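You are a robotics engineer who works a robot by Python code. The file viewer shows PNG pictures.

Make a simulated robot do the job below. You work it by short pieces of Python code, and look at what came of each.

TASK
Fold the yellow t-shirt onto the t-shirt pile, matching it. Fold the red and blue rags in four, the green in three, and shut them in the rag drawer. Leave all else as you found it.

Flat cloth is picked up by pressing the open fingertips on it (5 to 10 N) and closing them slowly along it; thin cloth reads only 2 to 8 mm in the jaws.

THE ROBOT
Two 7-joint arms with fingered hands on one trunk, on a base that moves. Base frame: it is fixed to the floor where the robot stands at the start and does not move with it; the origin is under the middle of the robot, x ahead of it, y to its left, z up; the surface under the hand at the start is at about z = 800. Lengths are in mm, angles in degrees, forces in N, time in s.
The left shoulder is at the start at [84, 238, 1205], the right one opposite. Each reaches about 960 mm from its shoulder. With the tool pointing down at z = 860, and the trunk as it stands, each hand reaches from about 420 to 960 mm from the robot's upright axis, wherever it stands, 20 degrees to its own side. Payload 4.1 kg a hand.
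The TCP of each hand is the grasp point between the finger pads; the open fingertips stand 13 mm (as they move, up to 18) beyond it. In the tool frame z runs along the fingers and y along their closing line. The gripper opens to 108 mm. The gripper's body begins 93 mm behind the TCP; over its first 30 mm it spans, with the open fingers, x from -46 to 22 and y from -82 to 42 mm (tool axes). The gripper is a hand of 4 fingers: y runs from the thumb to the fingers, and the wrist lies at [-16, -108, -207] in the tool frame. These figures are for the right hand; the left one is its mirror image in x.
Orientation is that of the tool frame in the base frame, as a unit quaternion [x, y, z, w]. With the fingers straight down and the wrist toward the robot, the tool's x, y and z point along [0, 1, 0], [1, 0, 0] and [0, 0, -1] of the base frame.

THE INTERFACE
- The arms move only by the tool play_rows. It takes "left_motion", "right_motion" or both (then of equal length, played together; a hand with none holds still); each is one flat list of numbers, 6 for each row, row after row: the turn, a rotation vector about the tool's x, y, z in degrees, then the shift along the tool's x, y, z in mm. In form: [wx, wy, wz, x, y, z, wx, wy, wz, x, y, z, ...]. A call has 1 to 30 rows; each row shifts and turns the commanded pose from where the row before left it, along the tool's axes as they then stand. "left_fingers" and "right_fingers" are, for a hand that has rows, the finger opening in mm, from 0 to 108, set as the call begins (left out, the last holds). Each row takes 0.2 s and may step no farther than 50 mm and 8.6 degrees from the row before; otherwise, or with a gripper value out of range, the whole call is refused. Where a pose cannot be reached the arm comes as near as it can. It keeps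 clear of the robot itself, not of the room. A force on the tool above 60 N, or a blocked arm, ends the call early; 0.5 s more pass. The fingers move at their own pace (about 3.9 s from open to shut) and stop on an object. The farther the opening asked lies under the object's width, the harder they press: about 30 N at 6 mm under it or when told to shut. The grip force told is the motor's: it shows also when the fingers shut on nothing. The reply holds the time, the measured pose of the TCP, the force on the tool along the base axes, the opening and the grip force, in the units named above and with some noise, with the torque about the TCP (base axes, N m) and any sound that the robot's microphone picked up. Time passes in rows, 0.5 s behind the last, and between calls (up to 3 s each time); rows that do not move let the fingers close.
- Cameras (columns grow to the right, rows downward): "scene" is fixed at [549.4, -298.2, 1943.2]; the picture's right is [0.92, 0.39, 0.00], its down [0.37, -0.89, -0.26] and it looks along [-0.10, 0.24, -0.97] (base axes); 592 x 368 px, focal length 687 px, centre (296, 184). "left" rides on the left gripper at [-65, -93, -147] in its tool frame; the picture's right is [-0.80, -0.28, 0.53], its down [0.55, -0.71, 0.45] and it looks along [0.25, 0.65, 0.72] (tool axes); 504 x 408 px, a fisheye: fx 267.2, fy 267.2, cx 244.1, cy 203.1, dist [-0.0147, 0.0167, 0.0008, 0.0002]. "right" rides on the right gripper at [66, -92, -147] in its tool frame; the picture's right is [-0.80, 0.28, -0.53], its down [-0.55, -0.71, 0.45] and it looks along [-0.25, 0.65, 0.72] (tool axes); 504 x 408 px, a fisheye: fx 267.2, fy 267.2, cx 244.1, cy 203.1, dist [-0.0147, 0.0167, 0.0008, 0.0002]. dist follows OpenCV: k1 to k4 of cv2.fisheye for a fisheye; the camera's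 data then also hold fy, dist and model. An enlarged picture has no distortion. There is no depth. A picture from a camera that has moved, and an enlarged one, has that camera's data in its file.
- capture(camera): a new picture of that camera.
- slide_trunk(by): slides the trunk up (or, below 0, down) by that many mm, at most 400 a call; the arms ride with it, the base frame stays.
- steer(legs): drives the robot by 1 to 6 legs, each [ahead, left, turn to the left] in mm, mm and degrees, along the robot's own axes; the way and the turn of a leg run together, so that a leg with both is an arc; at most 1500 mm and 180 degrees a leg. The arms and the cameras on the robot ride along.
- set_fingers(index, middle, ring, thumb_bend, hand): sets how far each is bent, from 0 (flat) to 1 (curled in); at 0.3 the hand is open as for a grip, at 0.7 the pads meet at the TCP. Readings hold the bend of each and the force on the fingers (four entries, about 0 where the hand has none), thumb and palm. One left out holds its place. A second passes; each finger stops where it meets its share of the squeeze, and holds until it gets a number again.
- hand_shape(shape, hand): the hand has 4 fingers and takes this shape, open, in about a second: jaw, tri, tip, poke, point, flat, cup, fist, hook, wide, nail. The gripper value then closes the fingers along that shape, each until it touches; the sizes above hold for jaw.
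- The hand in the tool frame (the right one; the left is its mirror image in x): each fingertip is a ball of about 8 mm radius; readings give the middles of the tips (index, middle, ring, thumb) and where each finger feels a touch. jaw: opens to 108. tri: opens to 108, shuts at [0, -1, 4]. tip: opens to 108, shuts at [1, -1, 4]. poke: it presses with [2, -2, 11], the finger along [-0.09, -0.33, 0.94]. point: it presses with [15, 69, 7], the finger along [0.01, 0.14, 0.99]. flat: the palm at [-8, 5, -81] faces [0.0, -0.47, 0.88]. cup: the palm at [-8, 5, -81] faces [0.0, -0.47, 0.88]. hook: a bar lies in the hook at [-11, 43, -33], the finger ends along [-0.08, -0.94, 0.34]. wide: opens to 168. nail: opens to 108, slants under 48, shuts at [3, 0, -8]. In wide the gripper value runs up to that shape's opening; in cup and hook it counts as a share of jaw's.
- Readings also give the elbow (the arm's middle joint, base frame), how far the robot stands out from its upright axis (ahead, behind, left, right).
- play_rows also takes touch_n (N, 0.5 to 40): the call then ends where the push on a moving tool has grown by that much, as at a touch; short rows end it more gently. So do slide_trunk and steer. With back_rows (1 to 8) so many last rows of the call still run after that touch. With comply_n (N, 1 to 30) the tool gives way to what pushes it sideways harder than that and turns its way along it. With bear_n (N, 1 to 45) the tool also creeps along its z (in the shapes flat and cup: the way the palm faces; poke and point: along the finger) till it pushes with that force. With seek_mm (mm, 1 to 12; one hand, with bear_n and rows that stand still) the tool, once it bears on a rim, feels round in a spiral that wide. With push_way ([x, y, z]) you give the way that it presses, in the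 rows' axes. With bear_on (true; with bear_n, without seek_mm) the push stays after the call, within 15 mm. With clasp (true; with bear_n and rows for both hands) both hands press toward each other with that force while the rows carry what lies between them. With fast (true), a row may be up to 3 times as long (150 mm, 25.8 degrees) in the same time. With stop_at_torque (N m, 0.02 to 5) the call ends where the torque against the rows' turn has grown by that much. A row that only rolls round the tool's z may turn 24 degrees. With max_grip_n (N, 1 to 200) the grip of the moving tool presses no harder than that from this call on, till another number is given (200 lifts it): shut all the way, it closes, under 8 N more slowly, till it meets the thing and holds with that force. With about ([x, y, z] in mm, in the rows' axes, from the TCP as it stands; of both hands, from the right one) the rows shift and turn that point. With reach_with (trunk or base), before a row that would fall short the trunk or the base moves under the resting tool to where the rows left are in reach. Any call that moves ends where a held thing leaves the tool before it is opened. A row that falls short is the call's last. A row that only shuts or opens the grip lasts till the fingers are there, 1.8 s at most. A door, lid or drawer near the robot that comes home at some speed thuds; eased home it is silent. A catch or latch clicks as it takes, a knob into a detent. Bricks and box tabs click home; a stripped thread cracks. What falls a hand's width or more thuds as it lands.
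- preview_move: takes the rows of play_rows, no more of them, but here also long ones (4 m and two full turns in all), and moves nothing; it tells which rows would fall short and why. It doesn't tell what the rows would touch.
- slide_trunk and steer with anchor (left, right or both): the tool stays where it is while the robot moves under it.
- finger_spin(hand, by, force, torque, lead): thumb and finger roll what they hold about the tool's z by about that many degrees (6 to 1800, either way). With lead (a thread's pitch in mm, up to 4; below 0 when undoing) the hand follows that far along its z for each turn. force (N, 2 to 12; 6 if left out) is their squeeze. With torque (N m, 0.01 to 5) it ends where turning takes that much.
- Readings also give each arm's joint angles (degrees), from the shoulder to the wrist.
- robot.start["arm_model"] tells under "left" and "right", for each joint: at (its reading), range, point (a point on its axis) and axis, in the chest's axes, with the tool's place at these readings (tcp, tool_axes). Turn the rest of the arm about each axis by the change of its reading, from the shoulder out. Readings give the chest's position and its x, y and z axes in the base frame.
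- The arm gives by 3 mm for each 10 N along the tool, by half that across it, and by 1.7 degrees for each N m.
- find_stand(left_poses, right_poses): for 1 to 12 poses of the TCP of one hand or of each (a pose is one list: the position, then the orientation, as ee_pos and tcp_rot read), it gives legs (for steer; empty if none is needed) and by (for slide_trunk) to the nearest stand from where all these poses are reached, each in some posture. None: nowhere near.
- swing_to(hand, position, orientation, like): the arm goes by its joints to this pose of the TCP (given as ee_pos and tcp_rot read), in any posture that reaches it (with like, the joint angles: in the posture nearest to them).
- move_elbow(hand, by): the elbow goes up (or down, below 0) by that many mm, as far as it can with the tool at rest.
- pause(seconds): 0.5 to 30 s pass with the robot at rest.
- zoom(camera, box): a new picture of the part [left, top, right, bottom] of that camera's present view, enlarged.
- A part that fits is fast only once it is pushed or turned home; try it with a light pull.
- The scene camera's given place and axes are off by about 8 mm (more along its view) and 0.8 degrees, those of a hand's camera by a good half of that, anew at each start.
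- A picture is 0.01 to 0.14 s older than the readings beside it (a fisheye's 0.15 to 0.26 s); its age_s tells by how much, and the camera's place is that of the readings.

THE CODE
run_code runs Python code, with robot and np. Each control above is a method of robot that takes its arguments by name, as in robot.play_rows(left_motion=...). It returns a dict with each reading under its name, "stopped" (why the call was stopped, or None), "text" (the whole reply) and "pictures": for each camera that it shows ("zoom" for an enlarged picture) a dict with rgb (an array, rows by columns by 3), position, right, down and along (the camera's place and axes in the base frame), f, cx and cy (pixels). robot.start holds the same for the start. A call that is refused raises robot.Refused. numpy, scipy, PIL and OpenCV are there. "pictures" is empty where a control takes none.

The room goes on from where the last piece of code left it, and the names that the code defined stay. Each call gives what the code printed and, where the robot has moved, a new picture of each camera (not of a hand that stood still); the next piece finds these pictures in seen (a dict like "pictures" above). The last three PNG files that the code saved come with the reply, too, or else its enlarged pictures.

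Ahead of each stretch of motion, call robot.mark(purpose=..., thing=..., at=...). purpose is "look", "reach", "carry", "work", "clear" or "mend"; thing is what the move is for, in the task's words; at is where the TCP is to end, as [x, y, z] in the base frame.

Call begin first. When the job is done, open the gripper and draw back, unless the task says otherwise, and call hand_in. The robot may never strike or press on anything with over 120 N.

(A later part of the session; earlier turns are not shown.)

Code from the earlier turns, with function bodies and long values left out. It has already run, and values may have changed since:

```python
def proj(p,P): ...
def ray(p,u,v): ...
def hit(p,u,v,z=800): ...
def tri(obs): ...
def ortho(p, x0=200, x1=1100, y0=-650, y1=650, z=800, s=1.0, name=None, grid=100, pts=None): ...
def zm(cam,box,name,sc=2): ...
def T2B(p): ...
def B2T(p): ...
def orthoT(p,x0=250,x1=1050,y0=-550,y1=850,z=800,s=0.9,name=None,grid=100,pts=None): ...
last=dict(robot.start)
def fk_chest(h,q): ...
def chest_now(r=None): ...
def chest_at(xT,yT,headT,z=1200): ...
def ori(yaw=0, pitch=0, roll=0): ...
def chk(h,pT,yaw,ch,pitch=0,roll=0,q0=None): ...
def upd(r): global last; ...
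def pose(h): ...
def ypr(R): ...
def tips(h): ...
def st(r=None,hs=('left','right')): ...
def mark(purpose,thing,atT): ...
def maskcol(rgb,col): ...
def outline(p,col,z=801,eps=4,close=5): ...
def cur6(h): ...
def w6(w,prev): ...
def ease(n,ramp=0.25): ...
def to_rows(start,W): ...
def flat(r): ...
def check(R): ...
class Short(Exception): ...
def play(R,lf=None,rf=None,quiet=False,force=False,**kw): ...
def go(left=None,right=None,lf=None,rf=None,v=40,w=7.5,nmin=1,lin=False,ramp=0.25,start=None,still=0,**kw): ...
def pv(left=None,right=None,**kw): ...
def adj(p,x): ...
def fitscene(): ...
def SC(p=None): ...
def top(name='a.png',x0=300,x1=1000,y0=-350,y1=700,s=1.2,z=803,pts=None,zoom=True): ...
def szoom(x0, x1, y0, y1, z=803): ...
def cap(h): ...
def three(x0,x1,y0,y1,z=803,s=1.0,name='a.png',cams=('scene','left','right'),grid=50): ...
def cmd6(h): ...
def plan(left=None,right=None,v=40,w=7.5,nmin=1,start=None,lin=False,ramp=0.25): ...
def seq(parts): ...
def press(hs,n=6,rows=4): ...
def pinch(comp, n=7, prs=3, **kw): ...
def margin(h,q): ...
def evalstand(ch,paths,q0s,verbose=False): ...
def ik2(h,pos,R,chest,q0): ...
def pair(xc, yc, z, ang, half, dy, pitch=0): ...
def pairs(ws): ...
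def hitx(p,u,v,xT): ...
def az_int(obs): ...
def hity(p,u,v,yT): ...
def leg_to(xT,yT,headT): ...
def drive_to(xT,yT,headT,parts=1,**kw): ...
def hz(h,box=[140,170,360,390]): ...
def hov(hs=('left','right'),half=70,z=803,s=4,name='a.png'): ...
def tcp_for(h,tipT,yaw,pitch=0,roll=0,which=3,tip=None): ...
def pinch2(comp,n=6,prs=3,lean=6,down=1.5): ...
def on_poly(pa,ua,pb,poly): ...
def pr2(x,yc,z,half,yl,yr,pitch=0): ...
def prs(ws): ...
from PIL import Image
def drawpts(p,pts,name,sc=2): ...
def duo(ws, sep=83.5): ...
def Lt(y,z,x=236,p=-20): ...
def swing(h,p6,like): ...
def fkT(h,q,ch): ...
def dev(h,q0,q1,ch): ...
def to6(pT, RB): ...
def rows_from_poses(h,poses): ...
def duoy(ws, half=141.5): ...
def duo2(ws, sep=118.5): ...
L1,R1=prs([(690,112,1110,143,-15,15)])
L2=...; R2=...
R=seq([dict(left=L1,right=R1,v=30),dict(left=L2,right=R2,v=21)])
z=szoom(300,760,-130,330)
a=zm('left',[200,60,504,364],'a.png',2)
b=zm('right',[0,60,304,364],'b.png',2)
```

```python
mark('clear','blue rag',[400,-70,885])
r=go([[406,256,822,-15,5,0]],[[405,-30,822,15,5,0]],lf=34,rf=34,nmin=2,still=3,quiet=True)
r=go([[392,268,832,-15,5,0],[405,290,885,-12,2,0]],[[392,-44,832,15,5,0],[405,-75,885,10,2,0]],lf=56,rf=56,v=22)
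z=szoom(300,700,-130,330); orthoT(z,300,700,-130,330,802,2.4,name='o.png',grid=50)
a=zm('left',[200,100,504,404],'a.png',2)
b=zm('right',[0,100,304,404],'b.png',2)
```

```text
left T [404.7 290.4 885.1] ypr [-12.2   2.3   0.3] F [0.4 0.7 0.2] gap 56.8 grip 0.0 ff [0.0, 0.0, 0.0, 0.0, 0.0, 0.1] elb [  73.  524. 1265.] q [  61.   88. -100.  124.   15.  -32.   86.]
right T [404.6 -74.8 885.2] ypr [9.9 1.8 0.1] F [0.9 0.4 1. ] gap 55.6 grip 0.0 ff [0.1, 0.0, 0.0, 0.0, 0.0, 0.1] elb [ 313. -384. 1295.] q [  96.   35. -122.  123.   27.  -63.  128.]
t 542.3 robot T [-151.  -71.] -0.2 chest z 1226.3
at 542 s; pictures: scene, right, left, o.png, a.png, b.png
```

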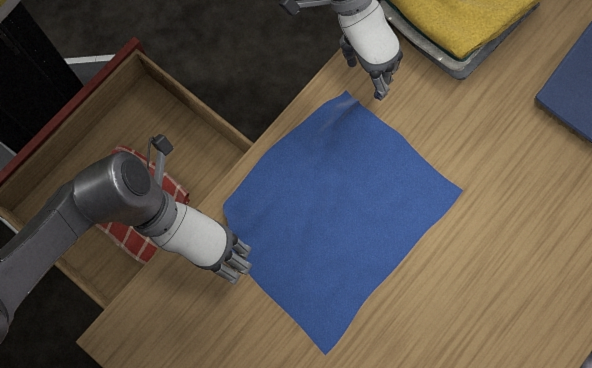

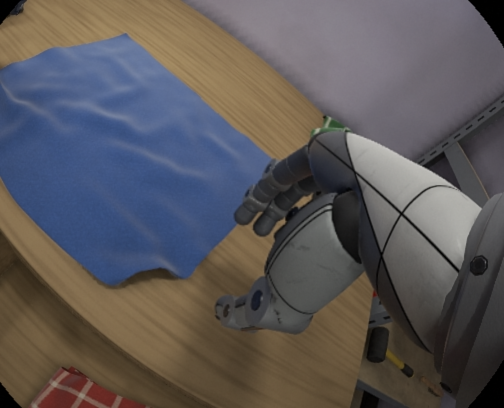

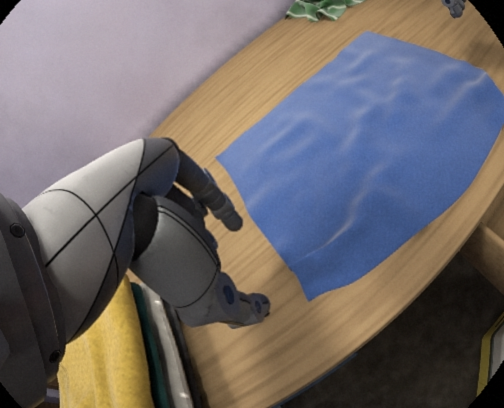

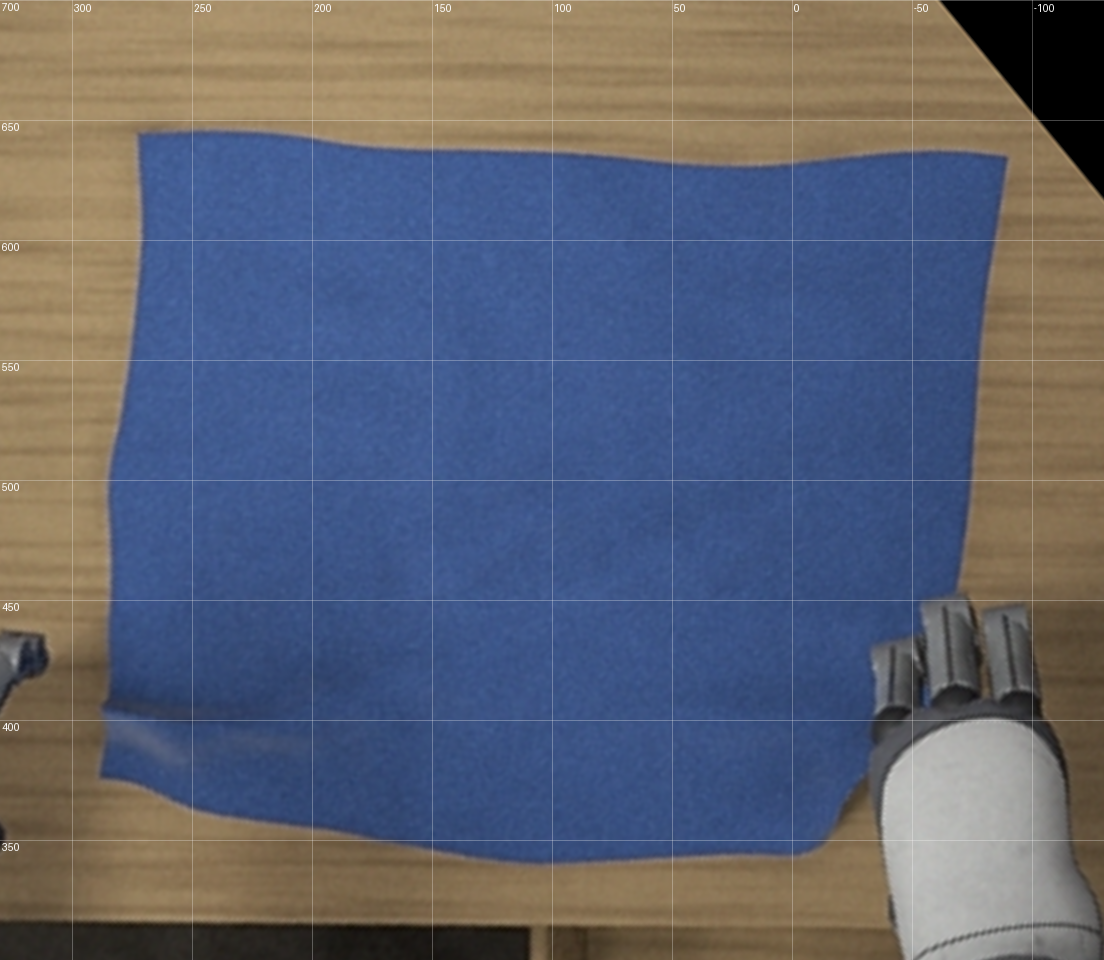

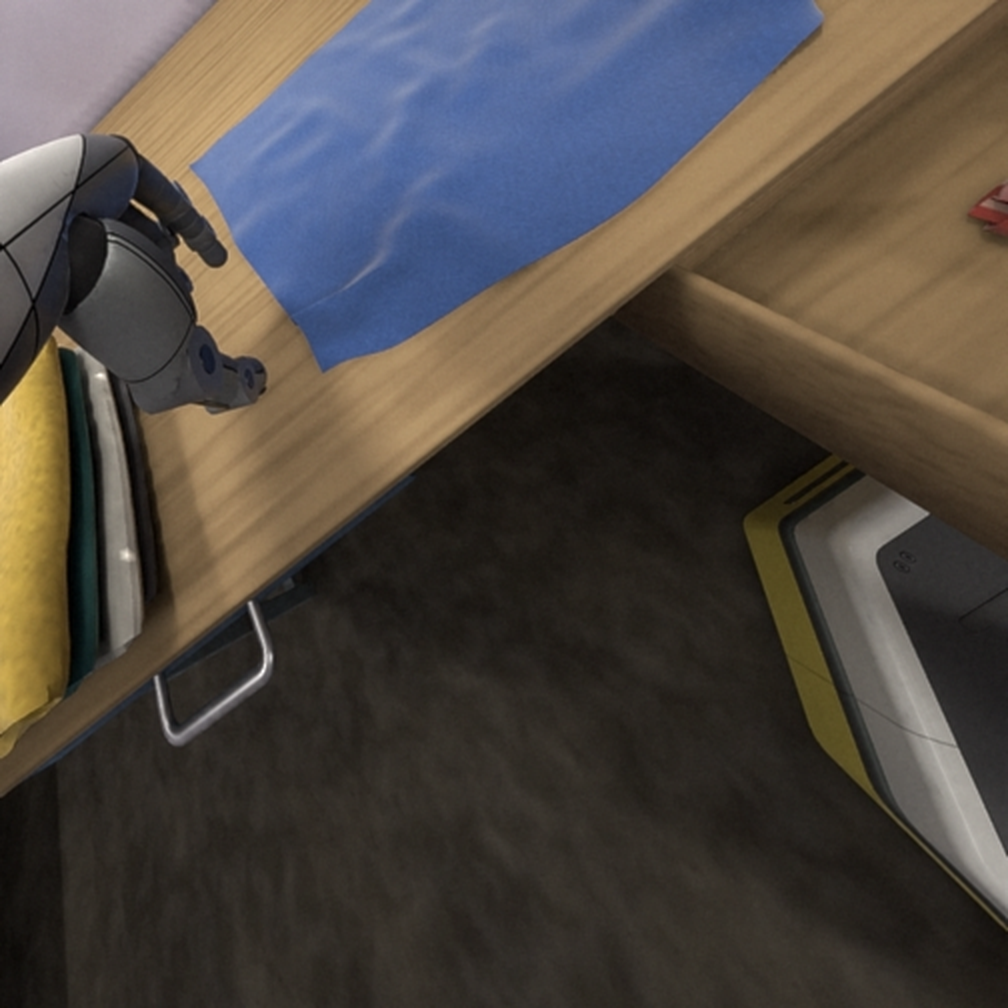

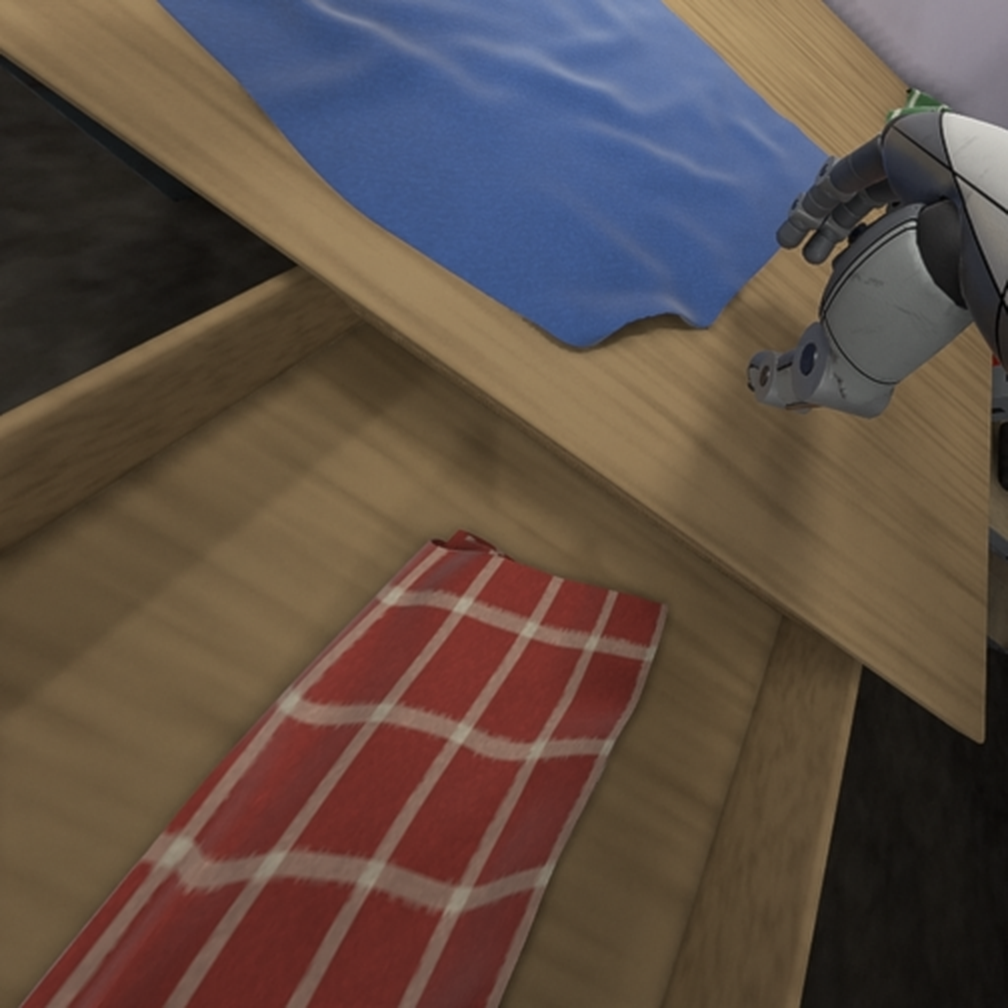

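```python
mark('reach','blue rag',[497,264,814])
r=go([[480,268,862,-5,1,0],[497,264,840,-3,0.7,0]],[[472,-56,862,0,1,0],[489,-52,840,-3,0.7,0]],lf=44,rf=44,v=22)
hov()
```

```text
left T [497.5 263.7 839.8] ypr [-3.   0.6 -0.1] F [1.5 1.3 1.7] gap 43.2 grip 0.1 ff [0.1, 0.0, 0.1, 0.0, 0.1, 0.0] elb [ 161.  477. 1221.] q [  65.   72. -101.  108.   24.  -38.   90.]
right T [489.7 -52.1 839.7] ypr [-2.6  0.6 -0.1] F [2.5 1.5 1.4] gap 42.4 grip 0.1 ff [0.0, 0.0, 0.0, 0.1, 0.0, 0.1] elb [ 324. -329. 1257.] q [  92.   25. -120.  102.   39.  -60.  127.]
t 544.7 robot T [-151.  -71.] -0.2 chest z 1228.6
at 545 s; pictures: scene, right, left, a.png
```

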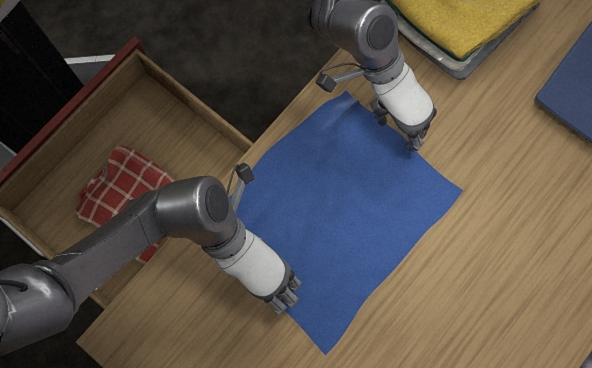

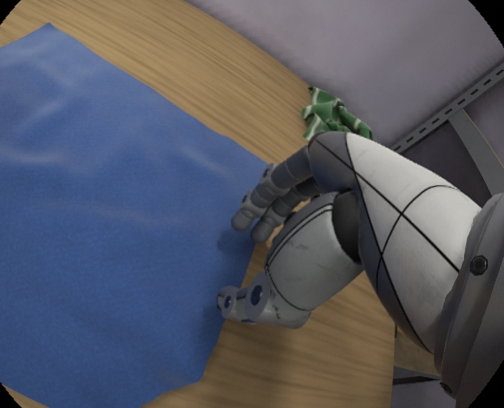

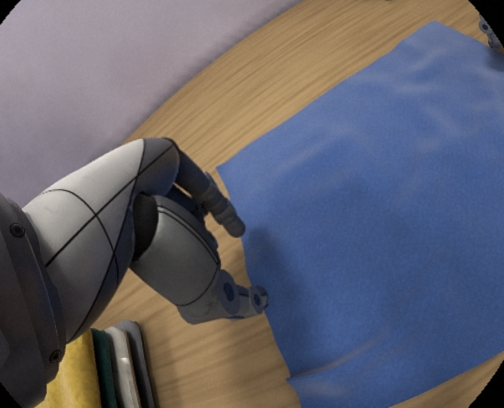

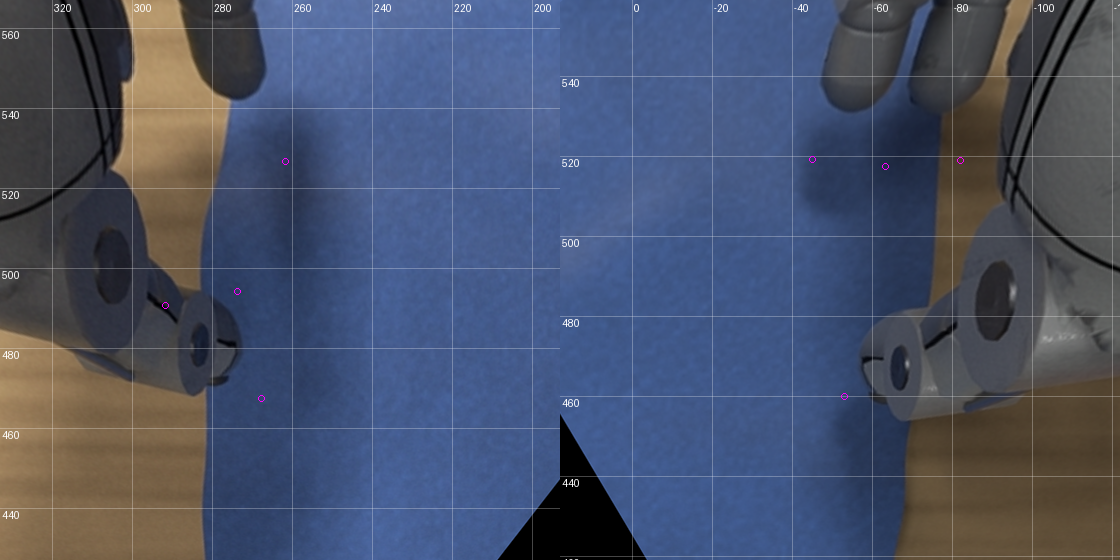

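```python
mark('work','blue rag',[497,262,814])
r=go([[497,262,814.5,-3,0.7,0]],[[489,-52,814.5,-3,0.7,0]],v=12,quiet=True)
r=pinch({'left':0,'right':0},n=7.5)
l,rr=cur6('left'),cur6('right')
r=go([[l[0],l[1]-1,860,-3,0,0]],[[rr[0],rr[1]+1,860,-2,0,0]],v=12)
if min(last['left_grip_force'],last['right_grip_force'])>15:
    L1,R1=duoy([(495,105,925,-1,0),(510,105,965,0,0),(550,105,970,0,0)],half=156.5)
    r=go(L1,R1,v=22,still=3)
a=zm('left',[200,60,504,364],'a.png',2)
b=zm('right',[0,100,304,404],'b.png',2)
```

```text
left T [496.6 262.2 813.7] ypr [-3.   0.8  0.1] F [-0.5  0.4  8.8] gap 0.0 grip 30.0 ff [0.0, 0.0, 0.0, 0.1, 0.0, 0.1] elb [ 164.  472. 1198.] q [ 61.  69. -99. 105.  20. -37.  91.]
right T [489.  -51.9 814.2] ypr [-3.1  1.1  0.1] F [3.  0.3 6.3] gap 0.0 grip 29.8 ff [0.1, 0.1, 0.0, 0.0, 0.1, 0.0] elb [ 323. -328. 1231.] q [  89.   24. -120.   99.   36.  -60.  128.]
t 551.5 robot T [-151.  -71.] -0.2 chest z 1228.6
left tips [[499.0, 260.0, 810.0], [493.0, 272.0, 877.0], [493.0, 289.0, 885.0], [485.0, 263.0, 811.0]]
right tips [[491.0, -44.0, 810.0], [491.0, -62.0, 811.0], [488.0, -80.0, 815.0], [480.0, -51.0, 811.0]]
left T [496.9 261.1 859.9] ypr [-2.9 -0.1 -0.1] F [2.  1.3 0.2] gap 0.0 grip 30.4 ff [0.0, 0.0, 0.0, 0.0, 0.1, 0.0] elb [ 160.  479. 1234.] q [  66.   73. -100.  110.   28.  -40.   87.]
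right T [489.6 -50.8 859.7] ypr [-2.2  0.  -0.2] F [ 2.1 -1.6  0.7] gap 0.0 grip 30.0 ff [0.1, 0.1, 0.1, 0.1, 0.0, 0.0] elb [ 323. -335. 1271.] q [  93.   26. -118.  104.   41.  -60.  125.]
t 553.2 robot T [-151.  -71.] -0.2 chest z 1231.5
left T [549.9 261.3 969.8] ypr [-2.8  0.2 -0.1] F [ 0.5 -1.  -0.6] gap 0.0 grip 30.0 ff [0.0, 0.0, 0.1, 0.0, 0.1, 0.1] elb [ 174.  464. 1301.] q [  81.   74. -101.  109.   49.  -41.   74.]
right T [550.2 -51.9 969.6] ypr [ 3.  -0.3 -0. ] F [ 0.5  1.  -0.3] gap 0.0 grip 29.6 ff [0.1, 0.0, 0.0, 0.0, 0.1, 0.0] elb [ 310. -345. 1350.] q [ 104.   31. -115.  100.   55.  -51.  108.]
t 556.4 robot T [-151.  -71.] -0.2 chest z 1232.4
at 557 s; pictures: scene, right, left, a.png, b.png
```

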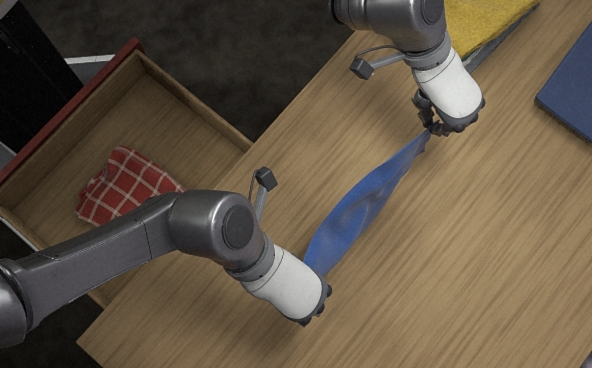

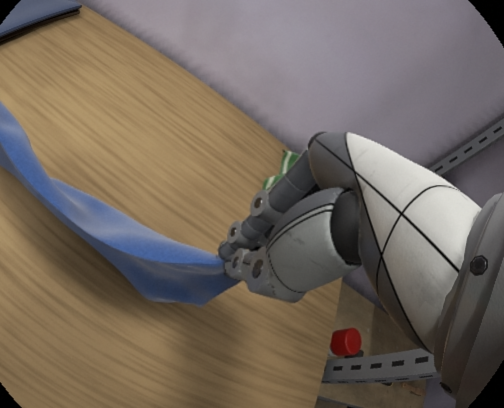

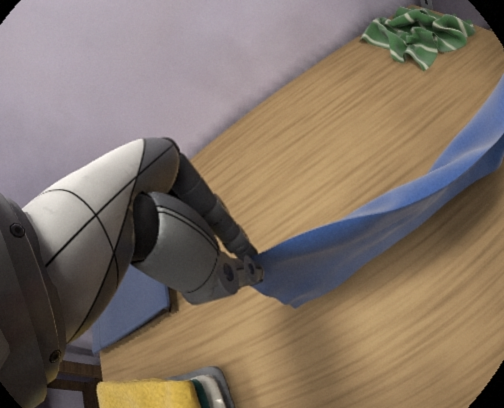

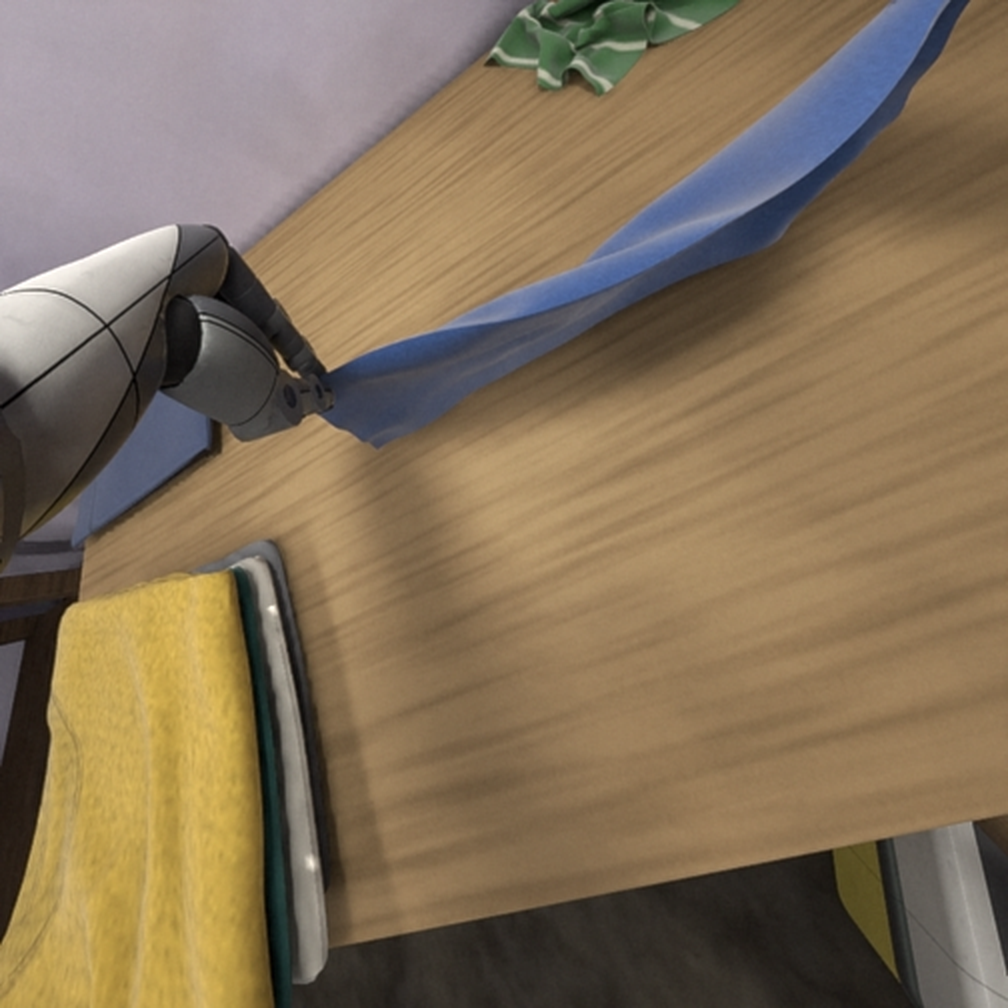

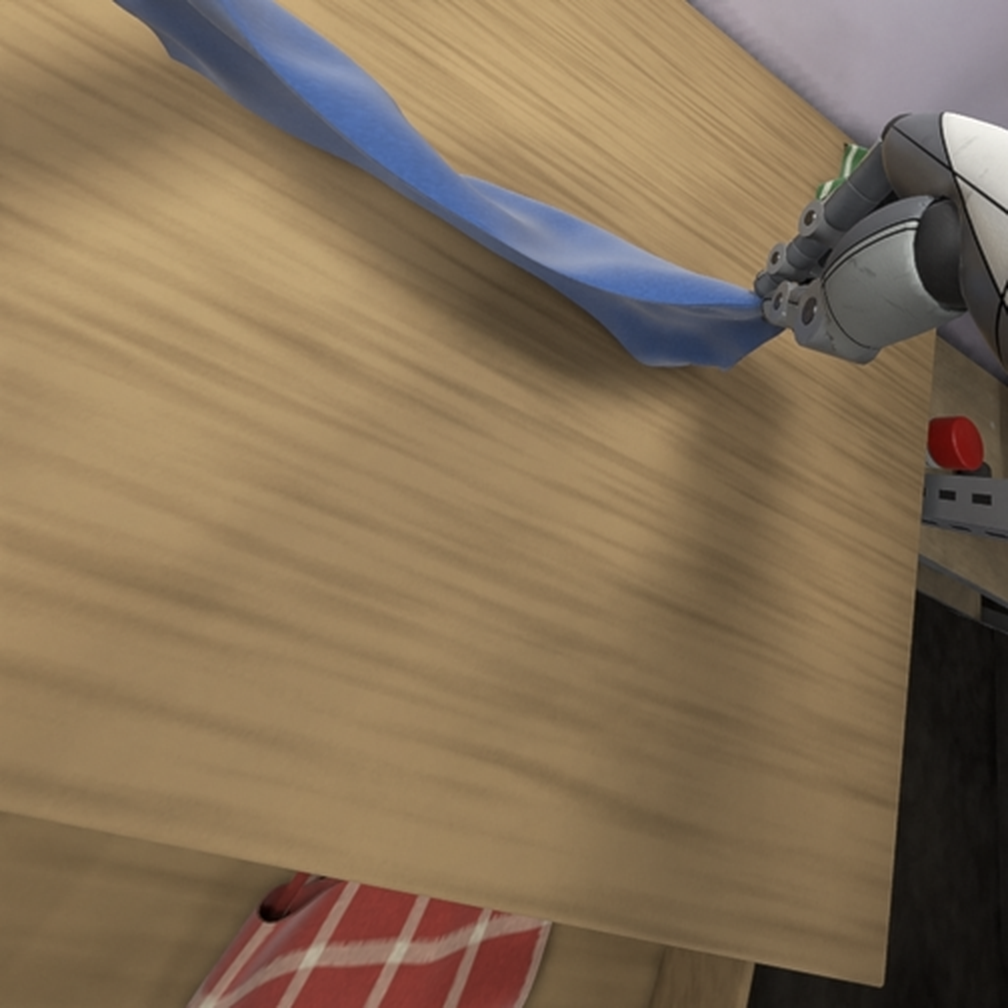

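```python
b=zm('right',[120,240,260,330],'b.png',2)
s2=SC(zm('scene',[270,180,400,310],'c.png',2))
for uv in [(150,300),(205,305),(238,283)]:
    print(uv,[B2T(hit(seen['right'],uv[0],uv[1],z)).round().tolist() for z in (840,870,900)])
```

```text
(150, 300) [[521.0, -27.0, 840.0], [513.0, -23.0, 870.0], [506.0, -19.0, 900.0]]
(205, 305) [[549.0, -84.0, 840.0], [538.0, -74.0, 870.0], [528.0, -64.0, 900.0]]
(238, 283) [[595.0, -111.0, 840.0], [580.0, -98.0, 870.0], [565.0, -85.0, 900.0]]
at 557 s; pictures: b.png, c.png
```

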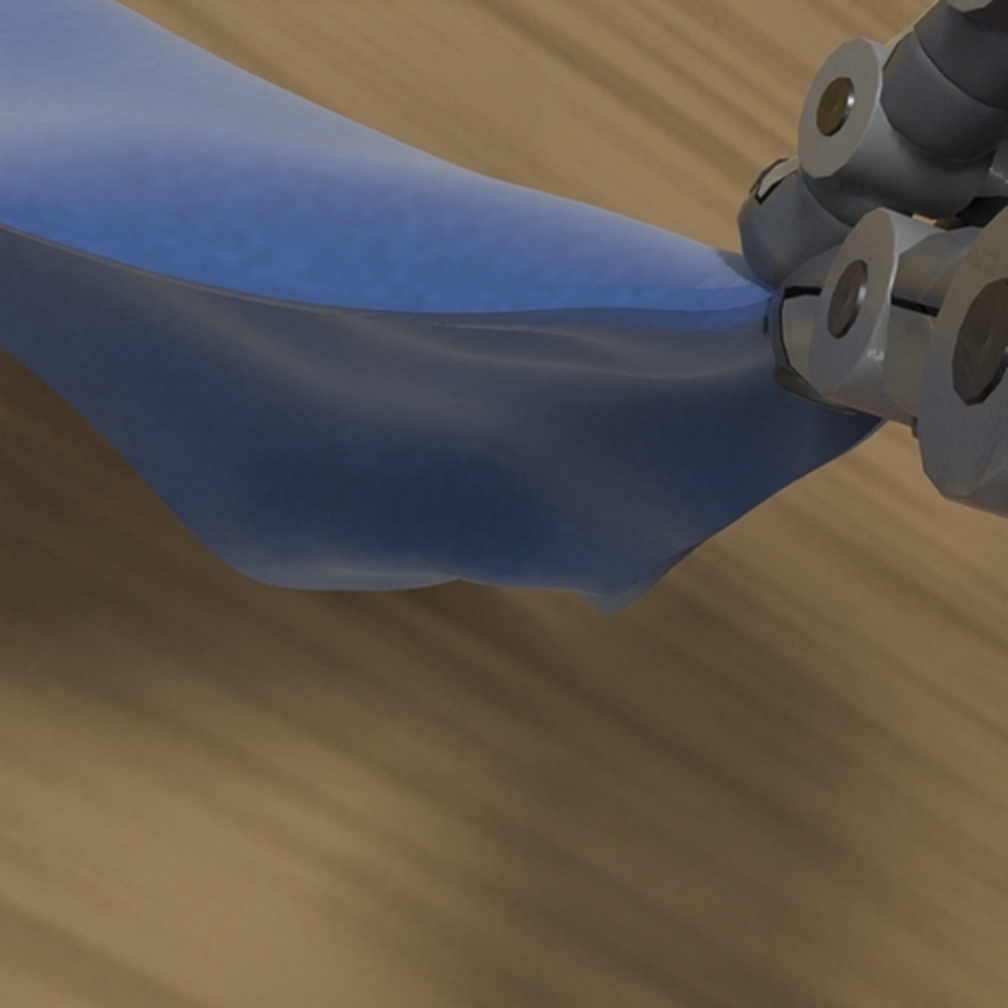

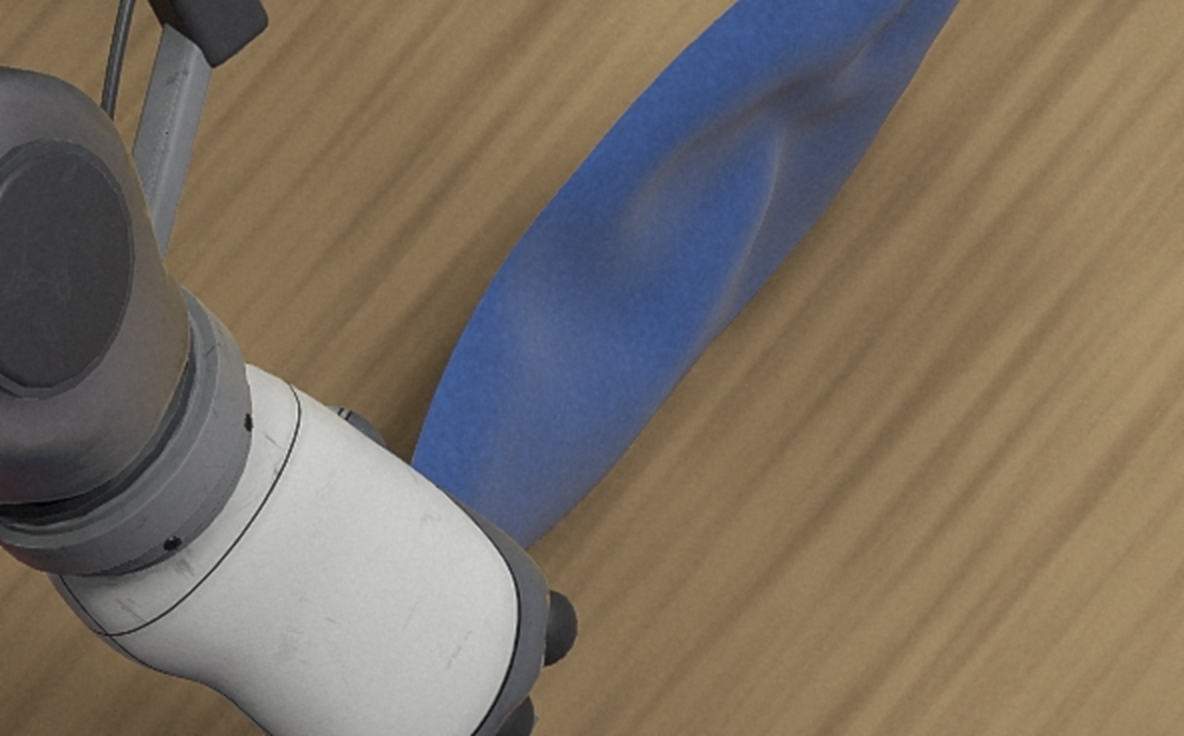

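```python
mark('work','blue rag',[395,105,826])
L0,R0=duoy([(552,105,960,0,0)],half=160)
L1,R1=duoy([(548,105,926,0,3),(510,105,912,0,12),(460,105,878,0,24),(418,105,845,0,36),(395,105,826,0,42)],half=160)
R=seq([dict(left=L0,right=R0,v=6),dict(left=L1,right=R1,v=16)])
r=play(R)
z=szoom(330,600,-110,320); orthoT(z,330,600,-110,320,803,2.6,name='o.png',grid=50)
b=zm('right',[0,60,304,364],'b.png',2)
```

```text
left T [394.3 265.7 826.3] ypr [-3.2 41.9 -0.1] F [2.  0.4 2. ] gap 0.0 grip 30.6 ff [0.0, 0.1, 0.1, 0.0, 0.0, 0.0] elb [  30.  516. 1109.] q [ 23.  72. -80. 108. -61. -57. 136.]
right T [395.6 -55.  825.4] ypr [ 2.7 42.3  0.4] F [-1.5  0.1  3.4] gap 0.0 grip 29.7 ff [0.1, 0.0, 0.0, 0.0, 0.0, 0.0] elb [ 278. -358. 1072.] q [  64.   21. -121.  106.  -20. -105.  132.]
t 562.0 robot T [-151.  -71.] -0.2 chest z 1232.3
at 562 s; pictures: scene, right, left, o.png, b.png
```

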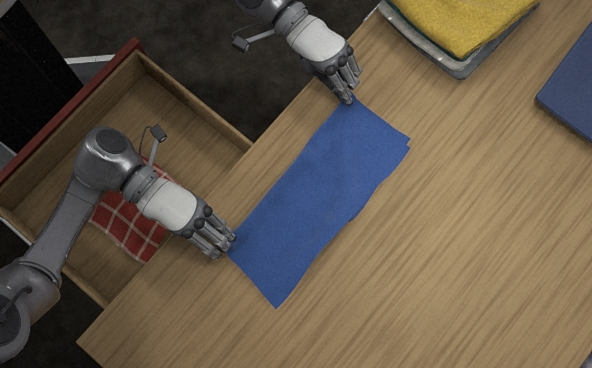

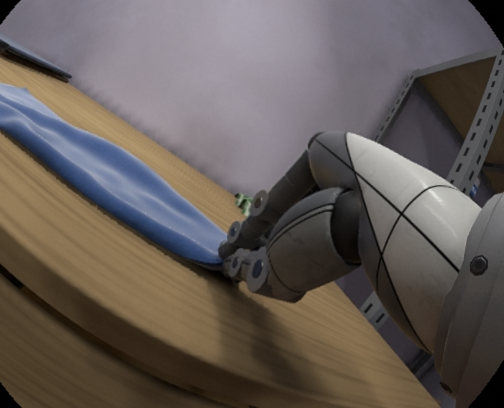

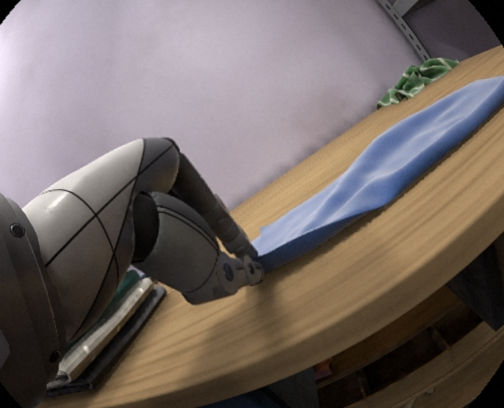

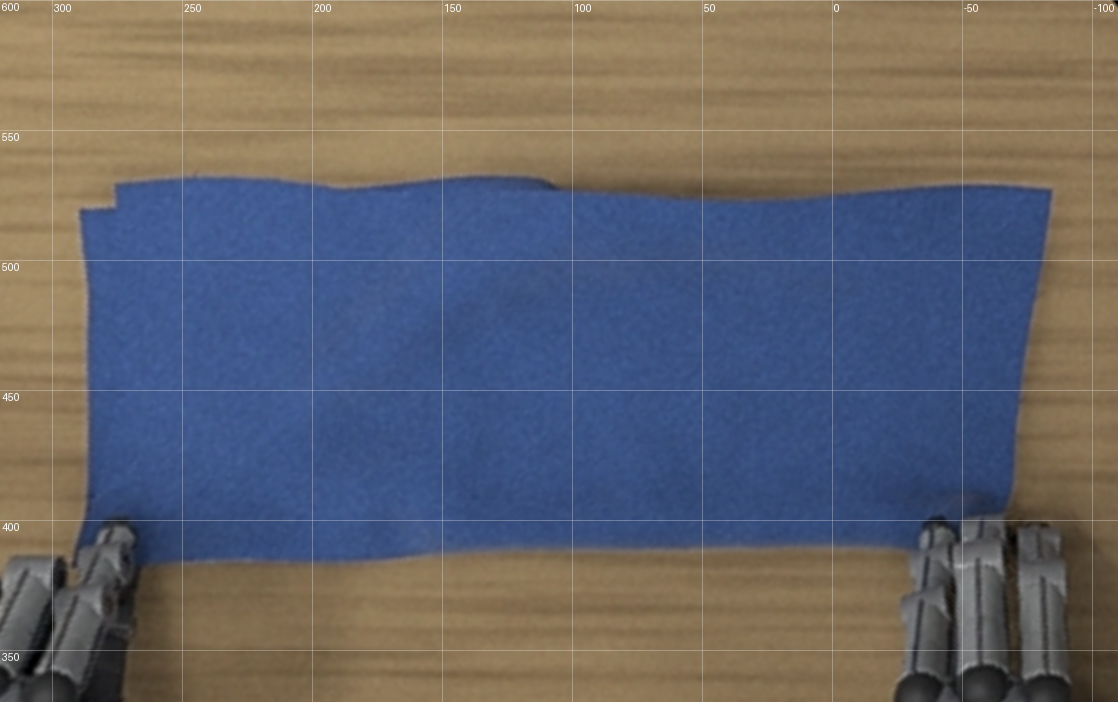

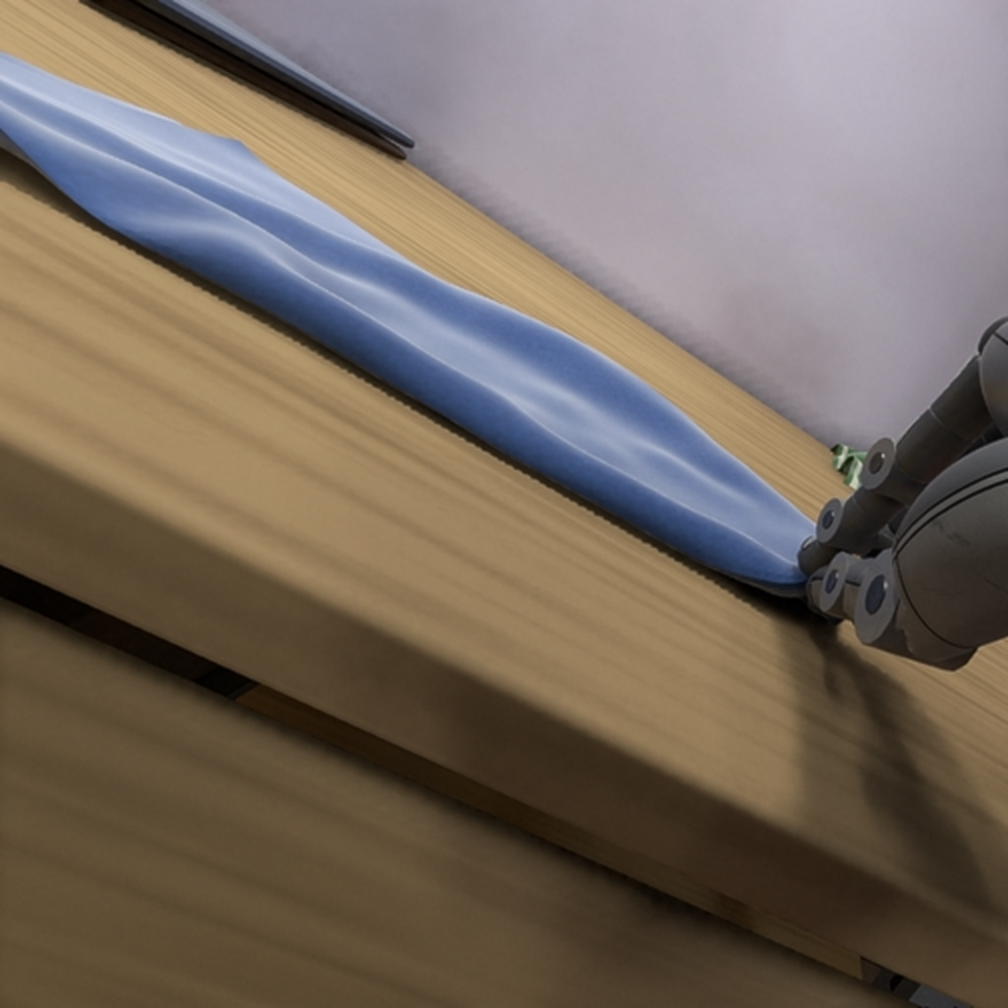

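```python
print(cur6('left'),cur6('right'))
```

```text
[ 3.94319036e+02  2.65727187e+02  8.26300000e+02 -3.15228620e+00
  4.19063269e+01 -1.11020438e-01] [ 3.95592986e+02 -5.49748979e+01  8.25400000e+02  2.68282411e+00
  4.22771802e+01  4.20666413e-01]
at 562 s; pictures: none, as the robot has not moved
```

```python
p=szoom(350,600,-130,330)
I=orthoT(p,350,600,-130,330,808,2.4,name='a.png',grid=50)
pl=cap('left');pr_=cap('right')
Image.fromarray(np.hstack([pl['rgb'],pr_['rgb']])).resize((1512,612),Image.LANCZOS).save('b.png')
Image.fromarray(robot.capture(camera='scene')['pictures']['scene']['rgb']).resize((1184,736),Image.LANCZOS).save('c.png')
```

```text
at 562 s; pictures: a.png, b.png, c.png
```

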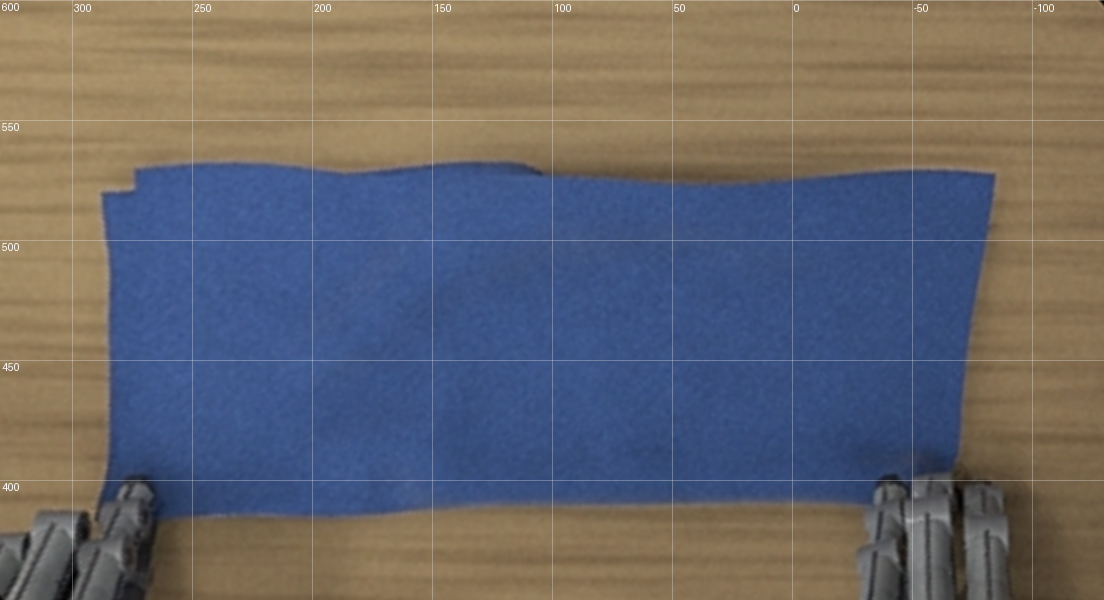

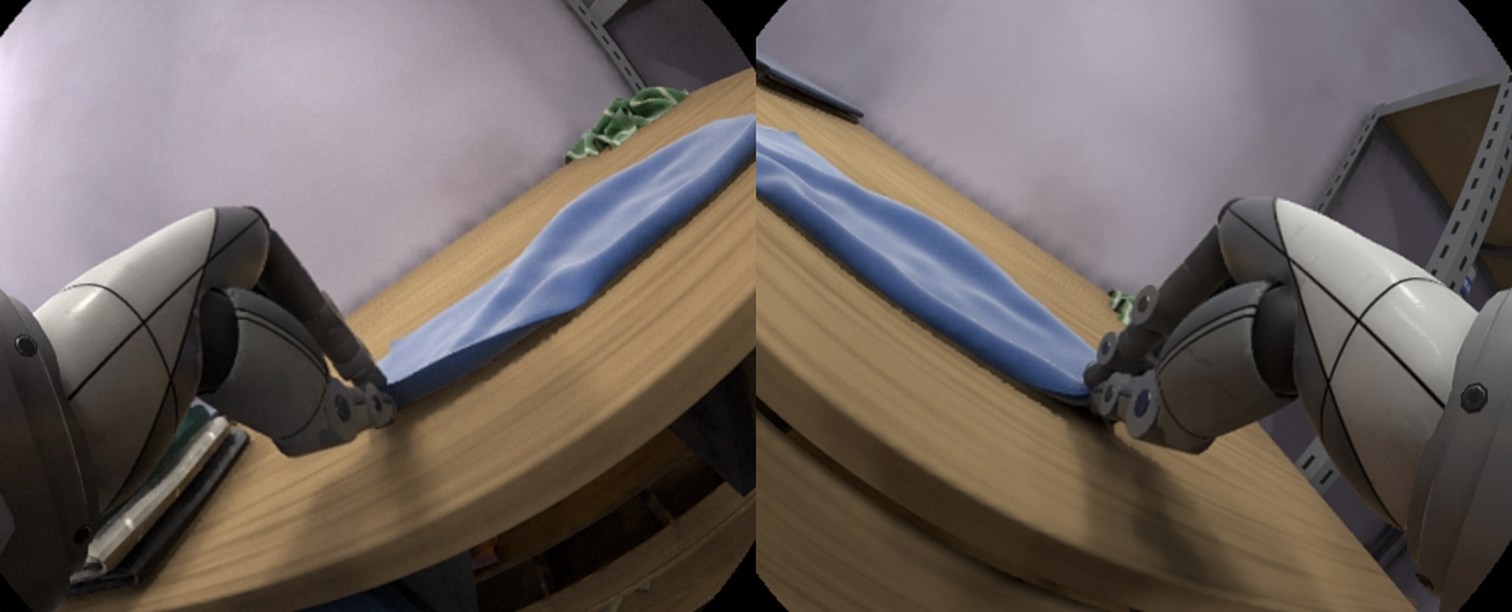

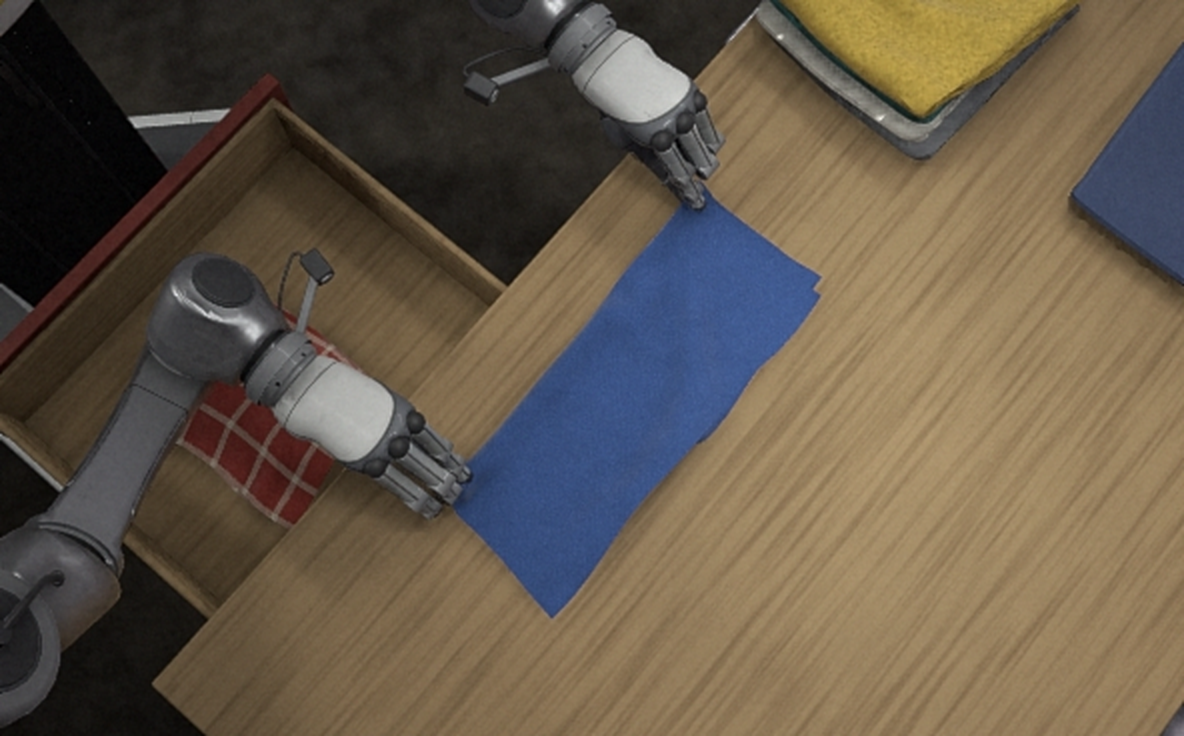

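```python
a=zm('left',[240,60,504,280],'a.png',2); b=zm('right',[0,60,264,280],'b.png',2)
p=szoom(450,560,-100,200)
I=np.array(orthoT(p,450,560,-100,200,808,4,grid=50)).astype(float)
I=np.clip((I-40)*2.2,0,255).astype(np.uint8); Image.fromarray(I).save('c.png')
print(a['rgb'].shape)
```

```text
(504, 504, 3)
at 562 s; pictures: a.png, b.png, c.png
```

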